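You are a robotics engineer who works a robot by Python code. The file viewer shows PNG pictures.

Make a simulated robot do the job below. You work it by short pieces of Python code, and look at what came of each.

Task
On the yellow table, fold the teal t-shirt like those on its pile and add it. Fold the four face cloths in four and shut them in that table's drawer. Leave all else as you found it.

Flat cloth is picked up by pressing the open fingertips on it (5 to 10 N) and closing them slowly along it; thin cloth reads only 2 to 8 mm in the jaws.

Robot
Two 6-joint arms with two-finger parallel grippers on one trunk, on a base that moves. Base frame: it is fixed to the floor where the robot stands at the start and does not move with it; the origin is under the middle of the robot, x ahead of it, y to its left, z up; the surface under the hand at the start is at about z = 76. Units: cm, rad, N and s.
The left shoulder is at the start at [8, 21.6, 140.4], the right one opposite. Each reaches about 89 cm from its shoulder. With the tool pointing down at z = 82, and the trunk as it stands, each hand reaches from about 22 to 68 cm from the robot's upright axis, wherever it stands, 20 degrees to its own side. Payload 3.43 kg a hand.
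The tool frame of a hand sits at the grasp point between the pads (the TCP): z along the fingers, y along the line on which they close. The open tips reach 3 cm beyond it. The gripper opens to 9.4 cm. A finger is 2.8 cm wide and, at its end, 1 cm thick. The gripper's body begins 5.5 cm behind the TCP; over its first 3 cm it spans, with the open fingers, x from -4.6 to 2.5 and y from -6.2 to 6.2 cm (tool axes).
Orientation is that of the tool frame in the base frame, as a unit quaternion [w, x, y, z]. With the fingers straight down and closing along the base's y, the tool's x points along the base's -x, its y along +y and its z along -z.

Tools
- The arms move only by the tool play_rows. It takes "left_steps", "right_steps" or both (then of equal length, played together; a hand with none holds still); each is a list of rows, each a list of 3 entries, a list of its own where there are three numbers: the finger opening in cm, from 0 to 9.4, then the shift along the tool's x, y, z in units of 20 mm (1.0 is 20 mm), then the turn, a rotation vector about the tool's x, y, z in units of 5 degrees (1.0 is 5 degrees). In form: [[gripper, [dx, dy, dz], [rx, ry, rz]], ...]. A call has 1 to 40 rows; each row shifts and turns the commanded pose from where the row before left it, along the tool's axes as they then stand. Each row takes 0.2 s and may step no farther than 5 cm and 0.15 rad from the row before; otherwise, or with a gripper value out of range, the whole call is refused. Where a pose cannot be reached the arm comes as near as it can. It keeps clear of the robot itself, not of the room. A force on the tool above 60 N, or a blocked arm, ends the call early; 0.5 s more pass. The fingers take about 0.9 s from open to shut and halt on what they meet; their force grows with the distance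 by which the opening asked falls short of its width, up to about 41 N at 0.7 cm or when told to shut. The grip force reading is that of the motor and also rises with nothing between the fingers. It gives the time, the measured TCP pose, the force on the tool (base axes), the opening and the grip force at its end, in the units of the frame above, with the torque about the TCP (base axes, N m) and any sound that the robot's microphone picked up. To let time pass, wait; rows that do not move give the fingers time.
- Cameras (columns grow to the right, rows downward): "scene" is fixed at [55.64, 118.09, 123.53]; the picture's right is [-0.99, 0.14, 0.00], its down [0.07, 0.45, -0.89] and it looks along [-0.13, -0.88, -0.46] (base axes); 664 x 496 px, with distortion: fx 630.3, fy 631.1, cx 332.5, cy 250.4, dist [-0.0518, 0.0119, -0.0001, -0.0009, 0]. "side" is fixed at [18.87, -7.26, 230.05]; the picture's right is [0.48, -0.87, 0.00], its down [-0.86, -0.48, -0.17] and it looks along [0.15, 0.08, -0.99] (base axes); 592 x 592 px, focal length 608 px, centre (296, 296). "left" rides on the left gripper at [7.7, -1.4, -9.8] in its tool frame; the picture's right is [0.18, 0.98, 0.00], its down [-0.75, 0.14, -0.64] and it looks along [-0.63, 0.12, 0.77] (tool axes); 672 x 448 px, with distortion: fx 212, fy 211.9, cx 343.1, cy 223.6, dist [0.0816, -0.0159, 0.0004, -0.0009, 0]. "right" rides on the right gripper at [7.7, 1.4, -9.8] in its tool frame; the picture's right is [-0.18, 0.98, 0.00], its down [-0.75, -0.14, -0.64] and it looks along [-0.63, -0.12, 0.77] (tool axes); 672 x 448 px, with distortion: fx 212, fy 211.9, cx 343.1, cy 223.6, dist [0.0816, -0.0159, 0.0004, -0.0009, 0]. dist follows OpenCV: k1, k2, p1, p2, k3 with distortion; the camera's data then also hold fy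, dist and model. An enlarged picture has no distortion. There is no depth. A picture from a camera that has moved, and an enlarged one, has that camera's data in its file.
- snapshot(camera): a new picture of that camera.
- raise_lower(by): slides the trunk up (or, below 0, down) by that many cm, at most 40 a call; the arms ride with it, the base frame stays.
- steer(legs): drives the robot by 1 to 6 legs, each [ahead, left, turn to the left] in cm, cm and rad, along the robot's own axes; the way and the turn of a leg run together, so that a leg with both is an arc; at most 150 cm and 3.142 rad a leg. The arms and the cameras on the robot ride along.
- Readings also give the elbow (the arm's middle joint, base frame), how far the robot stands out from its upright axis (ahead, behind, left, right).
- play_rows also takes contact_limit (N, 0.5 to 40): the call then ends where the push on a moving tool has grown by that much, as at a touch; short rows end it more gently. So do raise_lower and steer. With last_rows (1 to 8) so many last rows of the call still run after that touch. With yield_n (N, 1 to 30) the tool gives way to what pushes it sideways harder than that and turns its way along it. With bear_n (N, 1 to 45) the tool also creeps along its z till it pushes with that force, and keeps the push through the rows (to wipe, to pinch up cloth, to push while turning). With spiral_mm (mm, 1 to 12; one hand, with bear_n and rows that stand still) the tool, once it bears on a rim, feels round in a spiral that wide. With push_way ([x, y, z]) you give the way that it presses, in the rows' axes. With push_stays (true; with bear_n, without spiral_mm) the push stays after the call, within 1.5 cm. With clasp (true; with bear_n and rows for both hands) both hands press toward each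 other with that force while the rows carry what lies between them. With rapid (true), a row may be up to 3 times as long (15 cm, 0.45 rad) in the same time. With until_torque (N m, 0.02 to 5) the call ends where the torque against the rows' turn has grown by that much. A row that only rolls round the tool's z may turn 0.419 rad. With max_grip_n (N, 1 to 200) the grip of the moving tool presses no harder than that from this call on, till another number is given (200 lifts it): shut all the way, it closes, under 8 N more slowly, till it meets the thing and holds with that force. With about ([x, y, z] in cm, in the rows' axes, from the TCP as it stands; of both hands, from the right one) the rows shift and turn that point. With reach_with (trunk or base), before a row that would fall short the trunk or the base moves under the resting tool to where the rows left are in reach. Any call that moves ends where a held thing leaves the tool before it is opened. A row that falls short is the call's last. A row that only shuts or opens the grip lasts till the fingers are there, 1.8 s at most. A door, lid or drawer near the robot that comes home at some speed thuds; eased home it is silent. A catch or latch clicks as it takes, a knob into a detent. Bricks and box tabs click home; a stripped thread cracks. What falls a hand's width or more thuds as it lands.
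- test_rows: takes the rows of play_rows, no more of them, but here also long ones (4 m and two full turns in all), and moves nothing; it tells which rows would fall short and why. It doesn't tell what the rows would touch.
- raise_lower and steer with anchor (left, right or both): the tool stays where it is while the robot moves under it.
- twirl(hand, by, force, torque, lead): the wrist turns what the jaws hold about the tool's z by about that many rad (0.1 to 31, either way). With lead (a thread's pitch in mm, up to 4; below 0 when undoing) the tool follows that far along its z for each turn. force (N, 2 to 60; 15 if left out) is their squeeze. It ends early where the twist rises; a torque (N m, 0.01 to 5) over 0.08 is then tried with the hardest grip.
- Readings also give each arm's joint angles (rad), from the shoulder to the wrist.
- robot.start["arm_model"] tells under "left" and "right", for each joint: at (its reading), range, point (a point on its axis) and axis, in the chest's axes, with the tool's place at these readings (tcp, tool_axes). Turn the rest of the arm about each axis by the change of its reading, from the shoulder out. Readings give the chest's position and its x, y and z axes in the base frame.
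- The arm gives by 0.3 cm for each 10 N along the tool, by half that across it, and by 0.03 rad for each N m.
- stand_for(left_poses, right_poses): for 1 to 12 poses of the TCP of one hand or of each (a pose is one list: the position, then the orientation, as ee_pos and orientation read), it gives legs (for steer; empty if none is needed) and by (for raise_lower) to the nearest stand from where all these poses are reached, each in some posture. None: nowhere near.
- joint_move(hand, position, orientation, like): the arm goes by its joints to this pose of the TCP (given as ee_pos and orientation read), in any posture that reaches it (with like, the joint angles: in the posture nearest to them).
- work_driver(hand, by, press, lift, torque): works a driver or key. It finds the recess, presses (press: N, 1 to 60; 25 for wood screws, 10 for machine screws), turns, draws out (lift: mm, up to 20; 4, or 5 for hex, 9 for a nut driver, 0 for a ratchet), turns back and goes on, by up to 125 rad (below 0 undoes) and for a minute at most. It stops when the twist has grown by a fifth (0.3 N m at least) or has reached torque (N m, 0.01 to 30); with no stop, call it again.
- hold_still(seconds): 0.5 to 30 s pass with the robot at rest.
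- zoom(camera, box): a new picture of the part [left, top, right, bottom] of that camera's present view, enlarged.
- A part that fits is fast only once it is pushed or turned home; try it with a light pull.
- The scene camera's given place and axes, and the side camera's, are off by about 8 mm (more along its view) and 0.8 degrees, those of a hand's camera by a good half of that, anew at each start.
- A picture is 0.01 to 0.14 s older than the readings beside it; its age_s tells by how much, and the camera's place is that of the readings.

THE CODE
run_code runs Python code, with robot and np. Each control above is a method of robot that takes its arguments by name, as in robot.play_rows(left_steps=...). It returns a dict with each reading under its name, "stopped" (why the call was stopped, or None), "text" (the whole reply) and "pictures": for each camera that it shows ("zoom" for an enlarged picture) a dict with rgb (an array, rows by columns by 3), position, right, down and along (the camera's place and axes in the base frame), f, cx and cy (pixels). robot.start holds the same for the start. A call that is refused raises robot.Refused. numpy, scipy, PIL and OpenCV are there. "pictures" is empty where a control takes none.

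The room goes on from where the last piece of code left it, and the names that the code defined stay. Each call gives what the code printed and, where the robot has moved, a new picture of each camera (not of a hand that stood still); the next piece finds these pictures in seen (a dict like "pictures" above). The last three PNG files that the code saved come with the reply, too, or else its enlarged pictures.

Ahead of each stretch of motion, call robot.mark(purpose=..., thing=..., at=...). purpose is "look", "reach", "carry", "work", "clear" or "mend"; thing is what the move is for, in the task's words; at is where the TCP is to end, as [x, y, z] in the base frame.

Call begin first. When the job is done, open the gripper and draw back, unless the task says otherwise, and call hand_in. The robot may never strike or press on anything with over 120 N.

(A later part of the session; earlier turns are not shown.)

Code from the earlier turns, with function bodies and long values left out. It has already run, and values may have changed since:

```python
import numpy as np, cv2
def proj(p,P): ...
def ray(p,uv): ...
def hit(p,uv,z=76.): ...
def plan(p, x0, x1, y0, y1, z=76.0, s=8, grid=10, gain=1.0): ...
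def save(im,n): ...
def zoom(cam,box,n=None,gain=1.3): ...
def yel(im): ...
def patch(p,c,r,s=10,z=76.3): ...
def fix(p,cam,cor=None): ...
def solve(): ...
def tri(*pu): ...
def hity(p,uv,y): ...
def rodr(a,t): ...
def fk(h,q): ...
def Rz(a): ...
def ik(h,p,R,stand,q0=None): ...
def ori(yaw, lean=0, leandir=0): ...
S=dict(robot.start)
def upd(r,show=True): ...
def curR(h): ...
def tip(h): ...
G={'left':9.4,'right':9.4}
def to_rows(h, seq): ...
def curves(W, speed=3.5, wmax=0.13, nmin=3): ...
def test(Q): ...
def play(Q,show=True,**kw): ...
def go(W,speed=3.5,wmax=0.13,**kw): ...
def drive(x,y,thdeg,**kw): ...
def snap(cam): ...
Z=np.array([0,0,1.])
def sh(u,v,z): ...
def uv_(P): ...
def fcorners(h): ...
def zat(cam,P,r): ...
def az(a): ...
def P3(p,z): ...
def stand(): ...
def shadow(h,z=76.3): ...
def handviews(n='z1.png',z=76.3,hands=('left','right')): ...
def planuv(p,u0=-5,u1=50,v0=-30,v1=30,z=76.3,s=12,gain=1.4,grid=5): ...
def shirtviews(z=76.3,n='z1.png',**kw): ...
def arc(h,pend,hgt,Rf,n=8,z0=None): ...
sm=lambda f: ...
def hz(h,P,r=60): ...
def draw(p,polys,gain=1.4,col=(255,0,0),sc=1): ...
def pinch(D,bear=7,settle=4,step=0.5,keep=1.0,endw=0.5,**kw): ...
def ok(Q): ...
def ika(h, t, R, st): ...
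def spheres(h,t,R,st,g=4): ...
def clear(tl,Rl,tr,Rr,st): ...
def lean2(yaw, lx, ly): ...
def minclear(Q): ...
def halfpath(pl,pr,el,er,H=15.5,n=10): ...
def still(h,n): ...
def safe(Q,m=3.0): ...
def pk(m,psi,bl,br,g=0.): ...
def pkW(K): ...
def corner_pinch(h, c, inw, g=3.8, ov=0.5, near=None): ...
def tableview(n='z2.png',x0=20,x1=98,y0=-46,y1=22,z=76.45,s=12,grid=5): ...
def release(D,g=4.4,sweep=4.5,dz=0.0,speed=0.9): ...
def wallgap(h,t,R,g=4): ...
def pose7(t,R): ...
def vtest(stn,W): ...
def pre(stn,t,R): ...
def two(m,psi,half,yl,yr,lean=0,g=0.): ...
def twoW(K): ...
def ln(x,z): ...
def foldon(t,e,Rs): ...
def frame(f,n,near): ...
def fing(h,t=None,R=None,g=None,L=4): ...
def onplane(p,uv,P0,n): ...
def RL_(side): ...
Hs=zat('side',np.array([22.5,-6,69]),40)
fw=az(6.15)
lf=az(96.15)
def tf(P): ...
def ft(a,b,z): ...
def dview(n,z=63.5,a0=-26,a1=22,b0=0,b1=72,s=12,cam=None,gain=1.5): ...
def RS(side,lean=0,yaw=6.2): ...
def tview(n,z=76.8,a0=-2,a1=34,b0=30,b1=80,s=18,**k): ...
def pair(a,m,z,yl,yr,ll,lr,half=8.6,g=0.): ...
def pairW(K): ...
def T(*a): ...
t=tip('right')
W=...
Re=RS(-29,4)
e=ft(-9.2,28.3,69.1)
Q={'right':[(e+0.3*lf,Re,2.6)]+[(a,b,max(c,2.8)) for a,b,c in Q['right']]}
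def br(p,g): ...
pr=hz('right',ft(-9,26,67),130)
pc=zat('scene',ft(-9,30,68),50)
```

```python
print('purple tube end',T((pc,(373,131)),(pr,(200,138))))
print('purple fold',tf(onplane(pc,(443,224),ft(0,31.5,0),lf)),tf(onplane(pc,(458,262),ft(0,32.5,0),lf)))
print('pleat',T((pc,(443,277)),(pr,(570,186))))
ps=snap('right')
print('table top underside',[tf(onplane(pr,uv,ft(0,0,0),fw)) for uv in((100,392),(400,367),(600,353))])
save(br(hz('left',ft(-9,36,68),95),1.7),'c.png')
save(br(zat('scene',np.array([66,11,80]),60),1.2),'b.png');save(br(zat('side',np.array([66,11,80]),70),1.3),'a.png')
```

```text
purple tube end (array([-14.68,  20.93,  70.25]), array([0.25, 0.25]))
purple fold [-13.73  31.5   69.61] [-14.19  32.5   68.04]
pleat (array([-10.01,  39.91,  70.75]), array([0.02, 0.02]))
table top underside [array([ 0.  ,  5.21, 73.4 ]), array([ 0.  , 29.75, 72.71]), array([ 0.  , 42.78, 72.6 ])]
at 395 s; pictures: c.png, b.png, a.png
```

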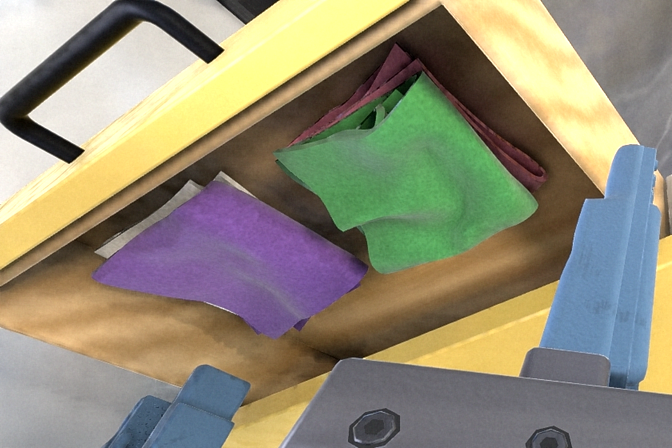

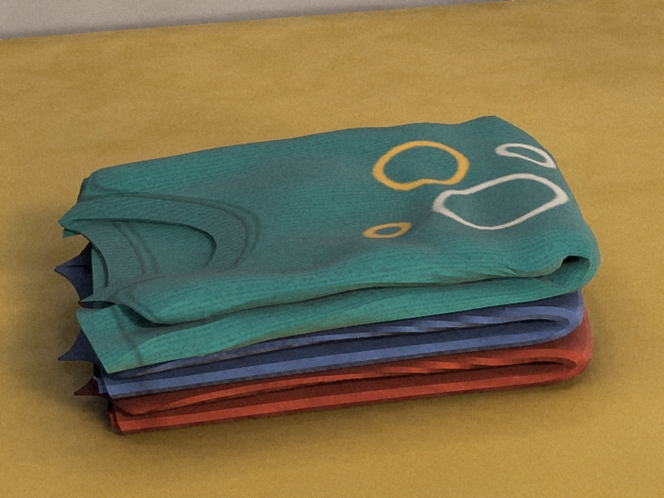

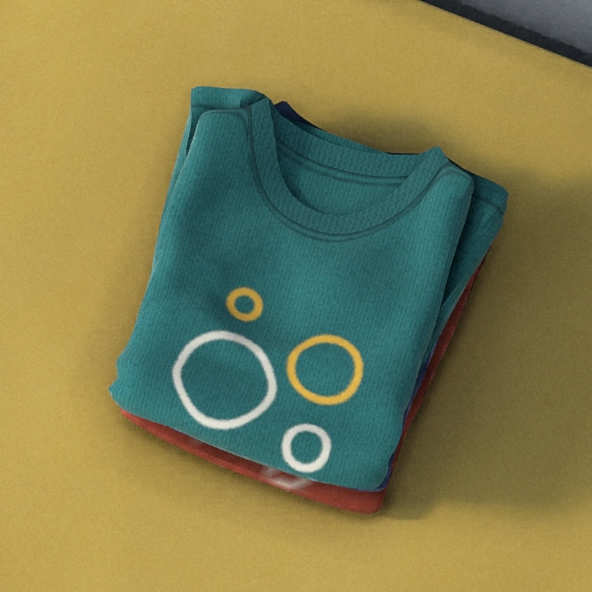

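```python
R10=ori(-83.75,10,6.25);tb=ft(-23.55,37.0,66.6)
WL=[(ft(-16.5,50,81.5),ori(-62,7,6),2.5),(tb+9*Z-0.3*fw+3.5*lf,ori(-83.75,3,6),2.5),(tb+4.2*Z-0.5*fw+0.6*lf,ori(-83.75,7,6),2.5)]
WR=[(ft(-5,19,85),RS(-2,8),4.6),(ft(-1,14,88),RS(0,10),5.0),(ft(0,13,88.5),RS(0,10),5.0)]
robot.mark(purpose='reach',thing='drawer',at=(tb-3*R10[:,2]).tolist())
Q=curves({'left':WL,'right':WR},speed=3.0);print(minclear(Q));play(safe(Q))
pl=hz('left',ft(-23.8,37,68.1),80);bb=[ft(-23.83,42.65,68.1),ft(-23.83,28.8,68.1)]
save(draw(pl,[bb]+fing('left',tb,R10),gain=1.5),'c.png');_=dview('a.png',z=68,a1=4,b0=10,b1=60,s=18,gain=1.7)
```

```text
[23.4 23.2 22.9 22.1 21.5 20.9 20.5 20.6 21.  20.4 18.7 17.3 16.1 15.5
 15.3]
t 398.0 stop None base [-23.3, -10.45, 0.111] chest [-23.45, -10.29, 134.72]
  left tip [ 0.72 -6.97 70.77] F [-0.7, 0.8, 1.0] w 2.64 gf 0.1 q [-1.0, -0.29, 0.0, 1.824, -0.108, -1.466, -0.564] elb [-22.1, 17.3, 99.0]
  right tip [ 27.14 -28.91  88.53] F [-1.0, -1.9, 0.6] w 4.95 gf 0.1 q [0.065, 0.093, 0.0, 2.005, 0.012, -1.923, -0.056] elb [-6.2, -30.6, 99.0]
  > left joints allow a turn about the tool's z of: [2.443, -3.491]
  > right joints allow a turn about the tool's z of: [2.967, -2.793]
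  > stops so far: 1
at 398 s; pictures: scene, right, left, side, c.png, a.png
```

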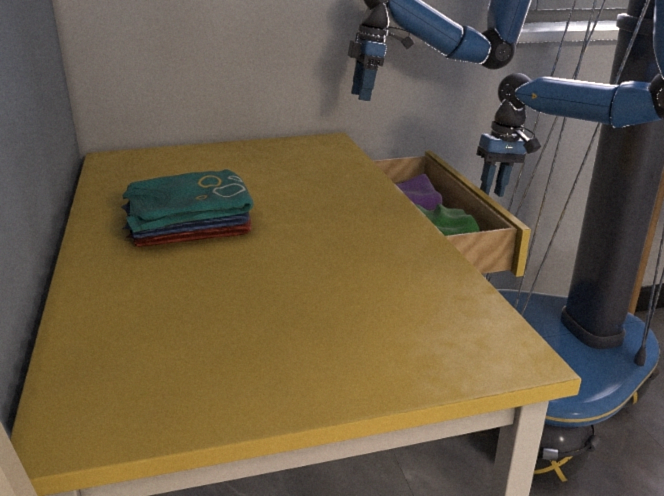

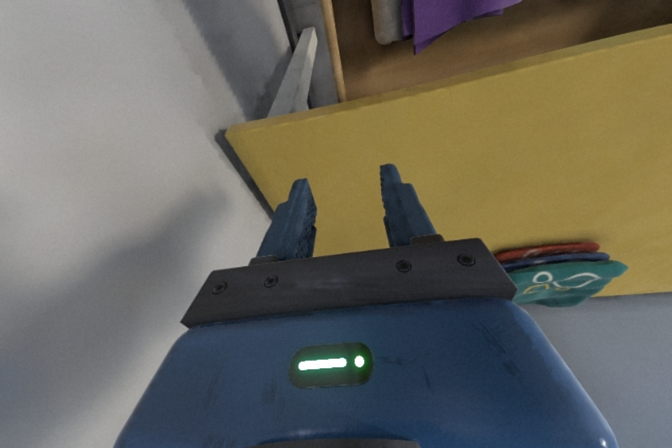

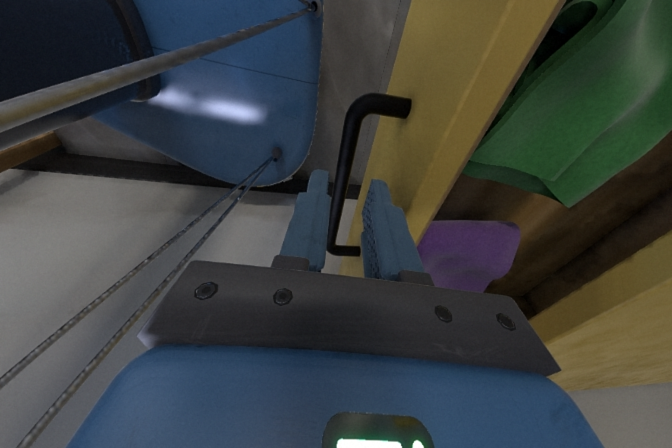

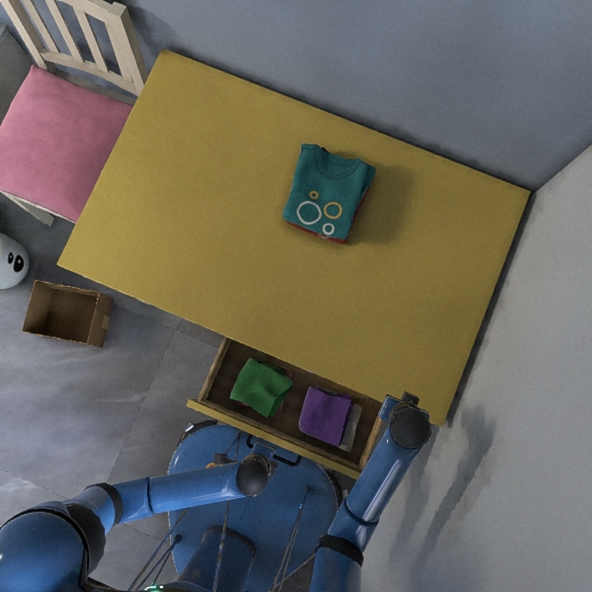

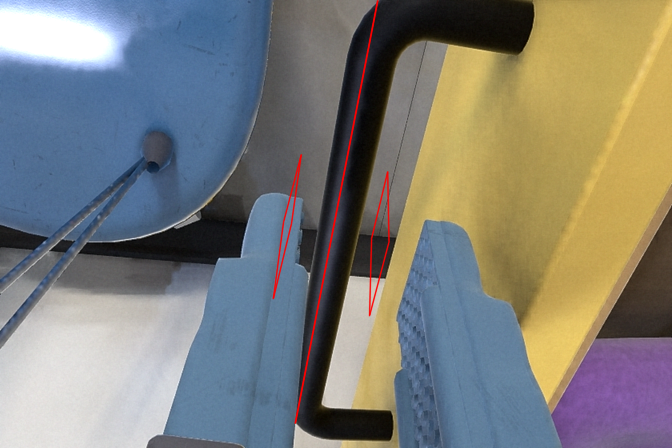

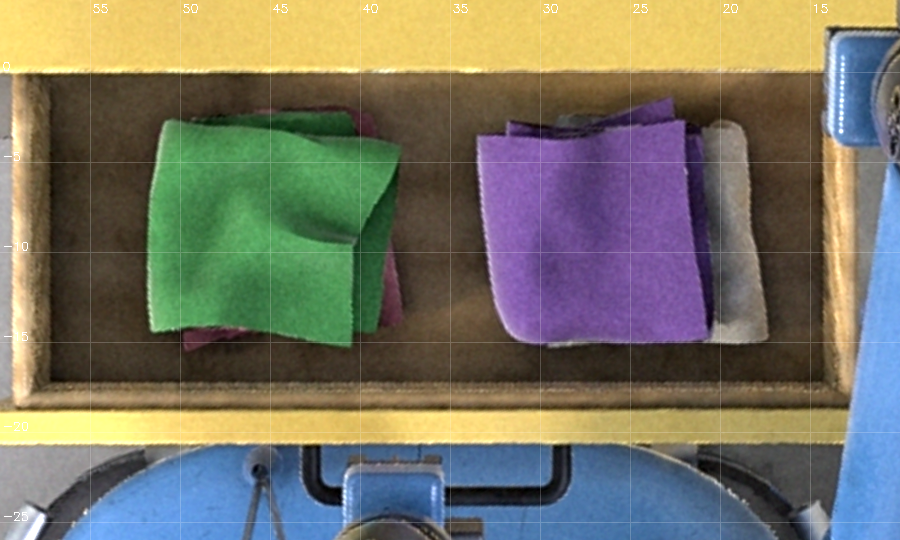

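```python
tb=ft(-23.45,37.0,66.6)
Q=curves({'left':[(tb,R10,2.5)]},speed=1.6);Q['left']+=[(tb,R10,0.)]*2
play(safe(Q));assert 0.9<S['left_gripper_width']<1.4
b0=tip('left')-1.6*curR('left')[:,2];fwd=az(6.25)
def hp(d,l):
    R=ori(-83.75,l,6.25);return (b0+fwd*d+1.6*R[:,2],R,0.)
robot.mark(purpose='work',thing='drawer',at=(hp(21.2,38)[0]-3*hp(21.2,38)[1][:,2]).tolist())
play(safe(curves({'left':[hp(4.5,16),hp(9,23),hp(13,29)]},speed=1.3)))
_=dview('a.png',z=69,a1=6,a0=-16,b0=8,b1=64,s=16,gain=1.7);save(br(zat('scene',ft(-3,38,71),60),1.3),'b.png')
```

```text
t 400.3 stop None base [-23.31, -10.45, 0.111] chest [-23.5, -10.3, 134.72]
  left tip [ 1.22 -7.4  66.53] F [-2.6, -0.3, 0.8] w 1.17 gf 41.3 q [-1.028, -0.26, 0.0, 1.66, -0.15, -1.314, -0.504] elb [-21.3, 16.6, 98.8]
  right tip [ 27.08 -28.89  88.54] F [-0.9, -2.0, 0.6] w 4.95 gf 0.0 q [0.065, 0.091, 0.0, 2.005, 0.012, -1.923, -0.056] elb [-6.2, -30.6, 99.0]
  > left joints allow a turn about the tool's z of: [2.443, -3.491]
  > stops so far: 1
t 403.2 stop None base [-23.31, -10.45, 0.111] chest [-23.59, -10.33, 134.72]
  left tip [14.2  -5.97 66.69] F [-11.6, -3.3, -0.2] w 1.17 gf 40.6 q [-0.846, -0.141, 0.0, 1.48, -0.421, -1.045, -0.557] elb [-18.9, 13.0, 98.3]
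  right tip [ 27.03 -28.91  88.58] F [-0.4, -1.8, 0.5] w 4.95 gf 0.1 q [0.065, 0.091, 0.0, 2.005, 0.012, -1.923, -0.056] elb [-6.2, -30.6, 99.0]
  > left joints allow a turn about the tool's z of: [2.443, -3.491]
  > stops so far: 1
at 403 s; pictures: scene, left, side, a.png, b.png
```

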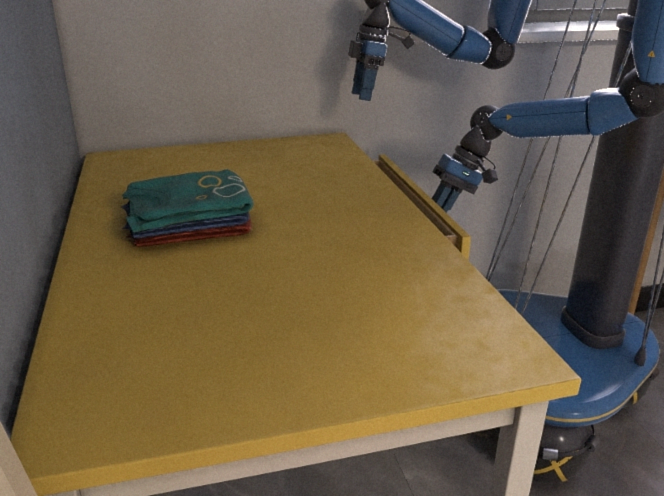

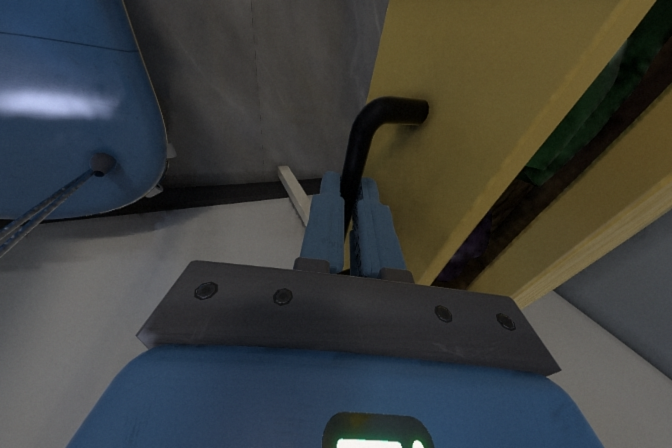

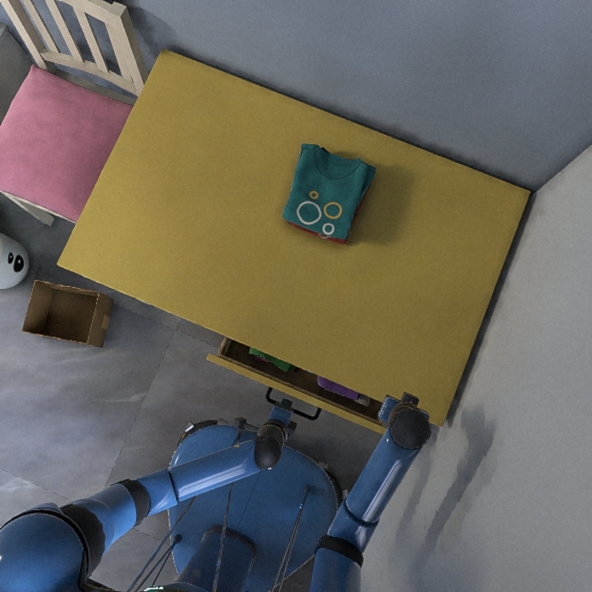

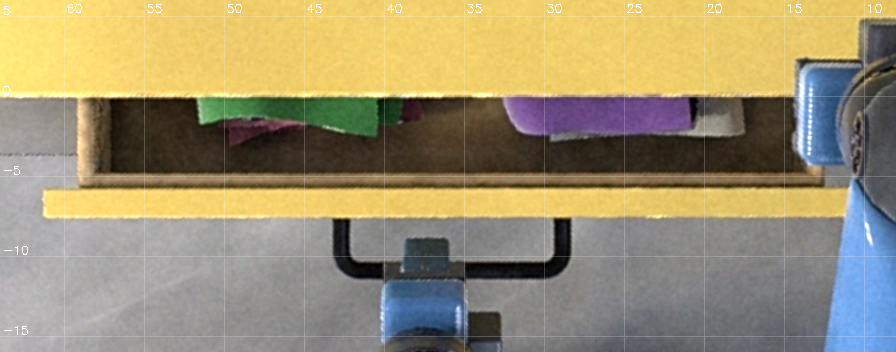

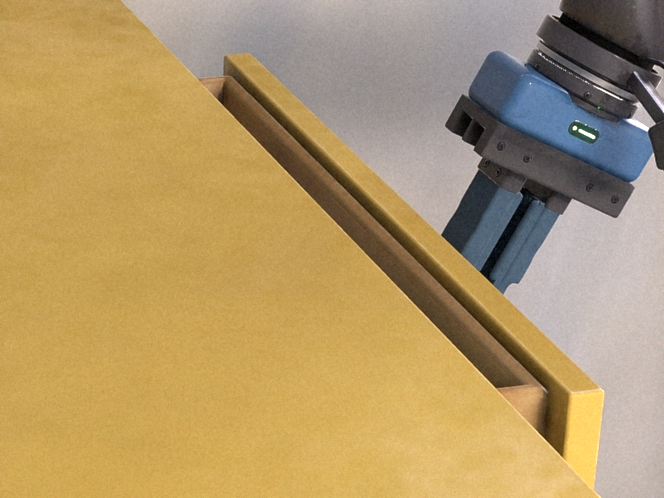

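```python
play(safe(curves({'left':[hp(16,35),hp(18.8,38)]},speed=1.2)),show=False)
t0=tip('left');R=curR('left');print(tf(t0),S['left_contact_force'])
r=play({'left':[(t0+fwd*d,R,0.) for d in np.arange(0.3,3.7,0.3)]},contact_limit=10)
print(tf(tip('left')),'shut at the start:',tf([22.85,-5.08,66.61]))
save(br(hz('left',ft(0,40,70),130),1.4),'c.png');_=dview('a.png',z=68,a1=6,a0=-12,b0=8,b1=64,s=16,gain=1.5)
```

```text
[-4.05 37.07 66.82] [-11.9, -2.6, -0.3]
t 407.5 stop stopped in row 10 (left hand): the force on the tool changed by as much as was asked; the commanded pose now lies on the row's line, as far along as the tool got base [-23.22, -10.41, 0.106] chest [-23.46, -10.28, 134.73]
  left tip [22.69 -5.05 66.81] F [-2.4, -1.2, -0.5] w 1.17 gf 40.9 q [-0.728, -0.021, 0.0, 1.286, -0.588, -0.833, -0.529] elb [-15.4, 10.3, 98.4]
  right tip [ 27.13 -28.87  88.53] F [-0.5, -1.8, 1.2] w 4.95 gf 0.0 q [0.065, 0.091, 0.0, 2.004, 0.012, -1.922, -0.056] elb [-6.2, -30.6, 99.0]
  > left joints allow a turn about the tool's z of: [2.443, -3.491]
  > heard: click
  > stops so far: 1
  > stopped in row 10 (left hand): the force on the tool changed by as much as was asked; the commanded pose now lies on the row's line, as far along as the tool got
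[-1.95 37.08 66.81] shut at the start: [-1.79 37.03 66.61]
at 408 s; pictures: scene, left, side, c.png, a.png
```

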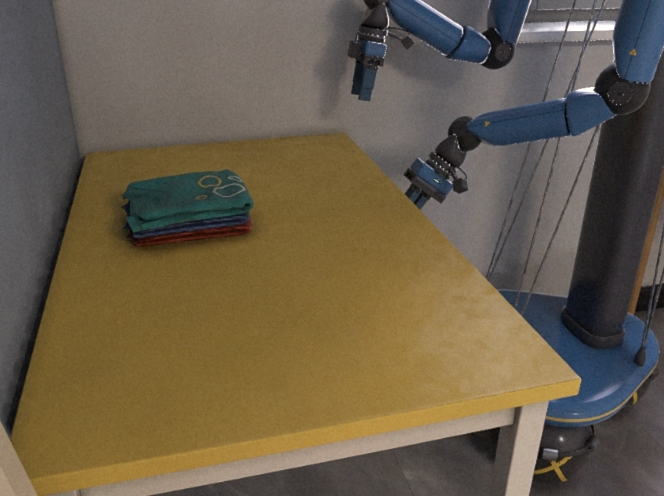

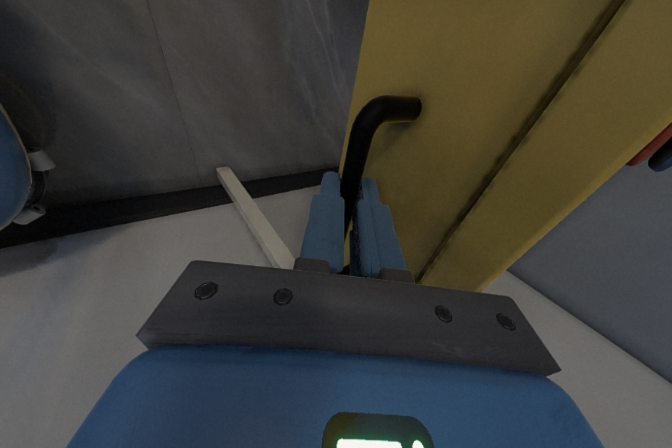

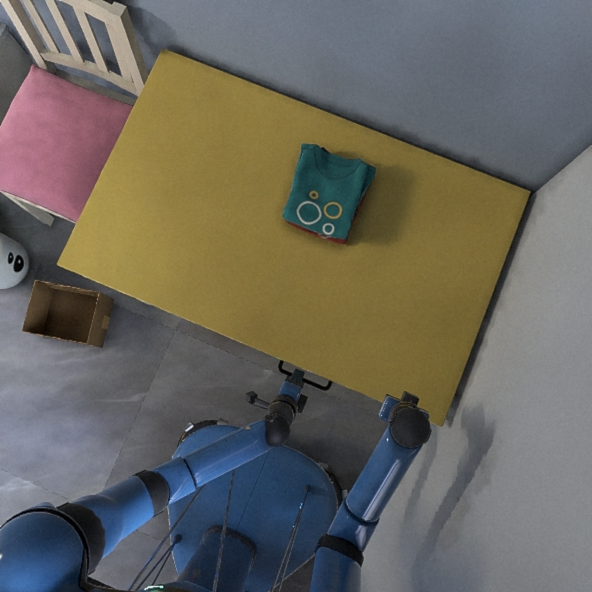

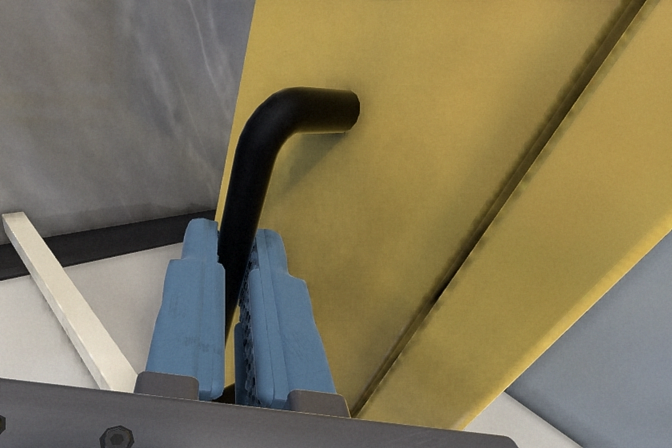

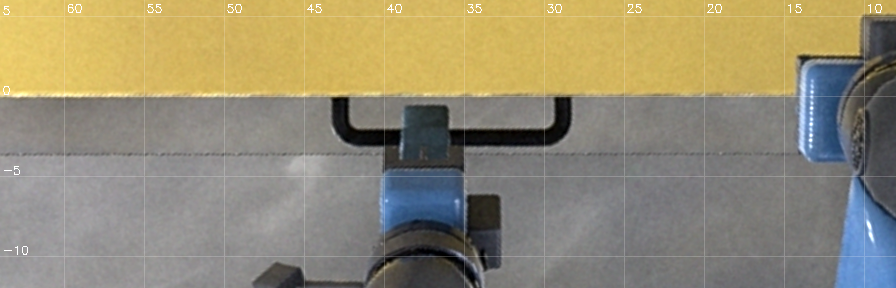

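```python
t0=tip('left');R=curR('left');f=R[:,2]
end=ft(-9,54,86)
robot.mark(purpose='clear',thing='drawer',at=(end+3*Z).tolist())
Q=curves({'left':[(t0-4*f,R,2.5),(t0-9*f+1.5*lf,ori(-83.75,35,6),3.6),(end,ori(-70,20,6),6.0)]},speed=3.0)
Q={'left':[(t0,R,2.5)]+[(a,b,max(c,2.5)) for a,b,c in Q['left']]}
print(minclear(Q));play(safe(Q))
H2=zat('side',np.array([22.5,-6,69]),40)
save(np.hstack([br(Hs,1.6),br(H2,1.6)]),'a.png')
p0=robot.start['pictures']
save(np.hstack([p0['side']['rgb'],robot.snapshot(camera='side')['pictures']['side']['rgb']]),'b.png')
```

```text
[20.6 20.3 19.3 18.1 17.8 18.  19.  20.6 22.8 25.2 27.6 29.4 30.2]
t 410.8 stop None base [-23.26, -10.43, 0.106] chest [-23.45, -10.28, 134.72]
  left tip [13.97 11.12 85.96] F [-0.7, -0.3, -1.0] w 5.96 gf 0.0 q [-0.178, -0.288, 0.0, 2.265, -0.058, -1.634, -1.166] elb [-24.6, 12.5, 98.9]
  right tip [ 27.12 -28.89  88.52] F [-0.3, -1.5, 1.1] w 4.95 gf 0.1 q [0.065, 0.091, 0.0, 2.005, 0.012, -1.923, -0.056] elb [-6.2, -30.6, 99.0]
  > left joints allow a turn about the tool's z of: [1.745, -4.014]
  > stops so far: 1
at 411 s; pictures: scene, left, side, a.png, b.png
```

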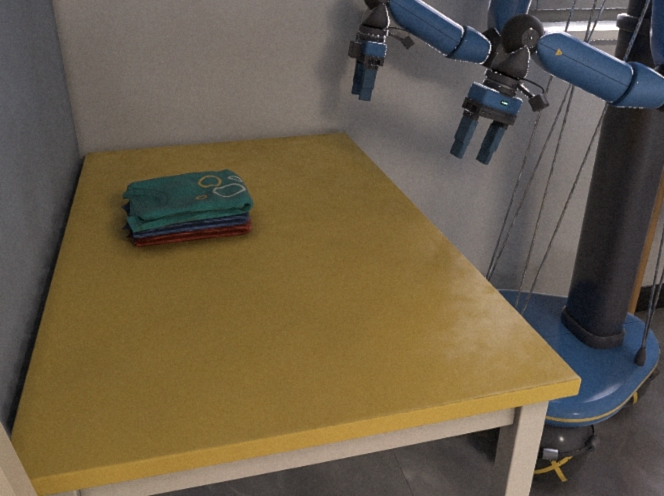

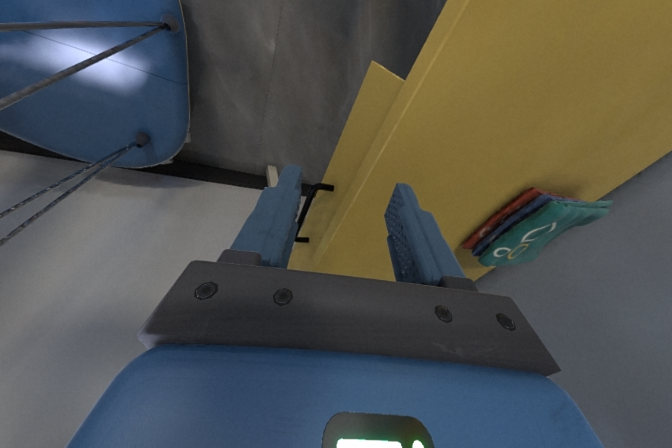

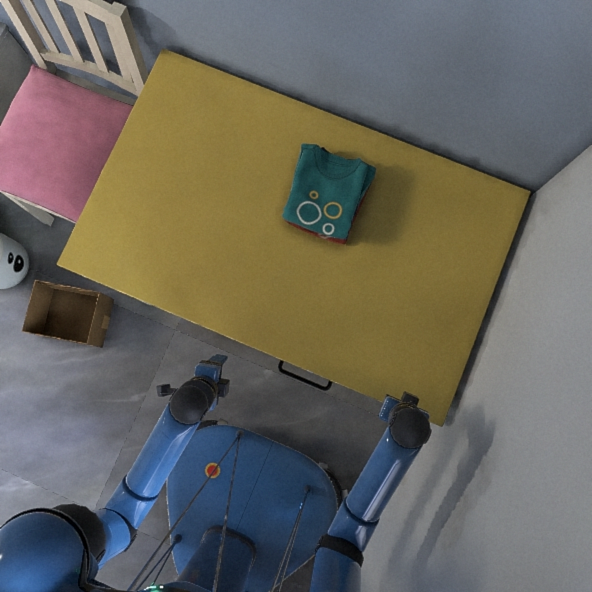

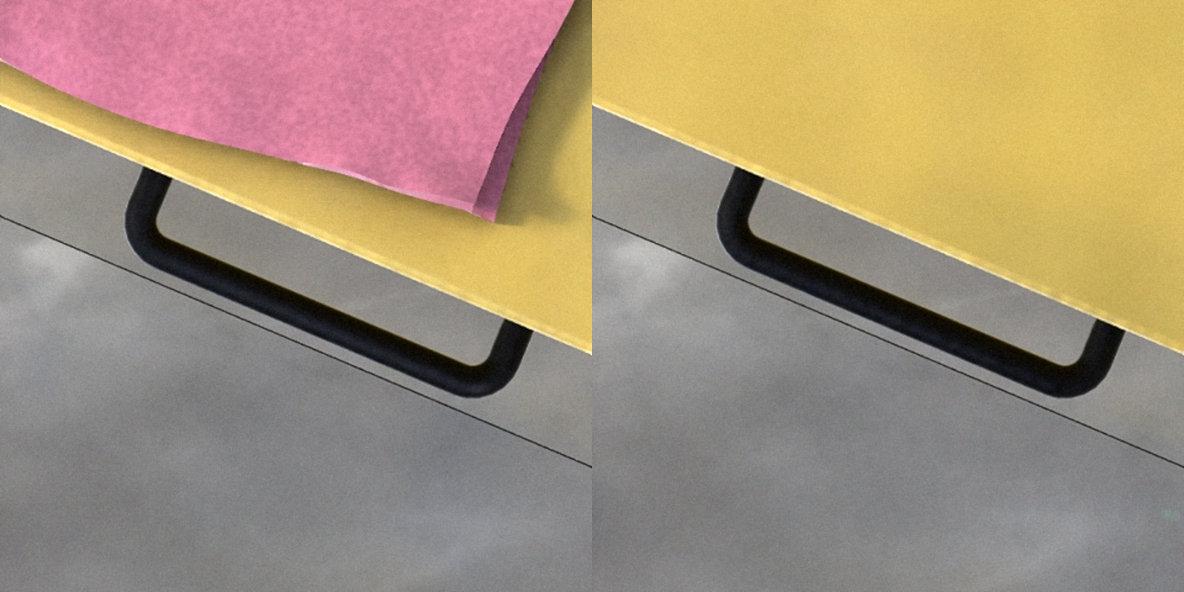

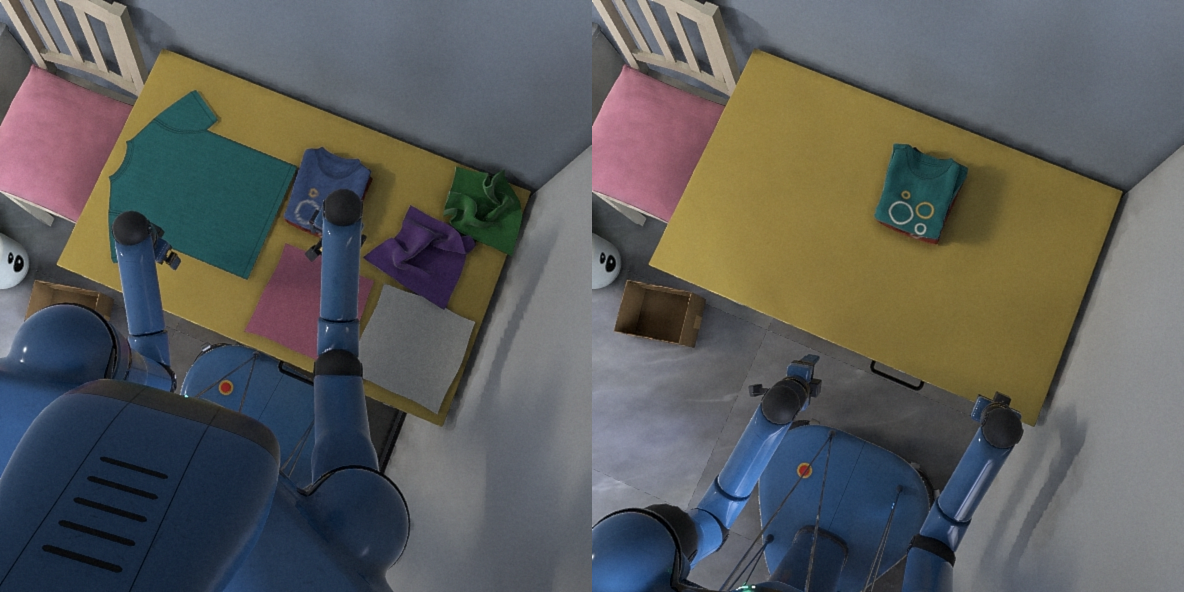

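Request:
hand_in()

```text
Handed in.
```

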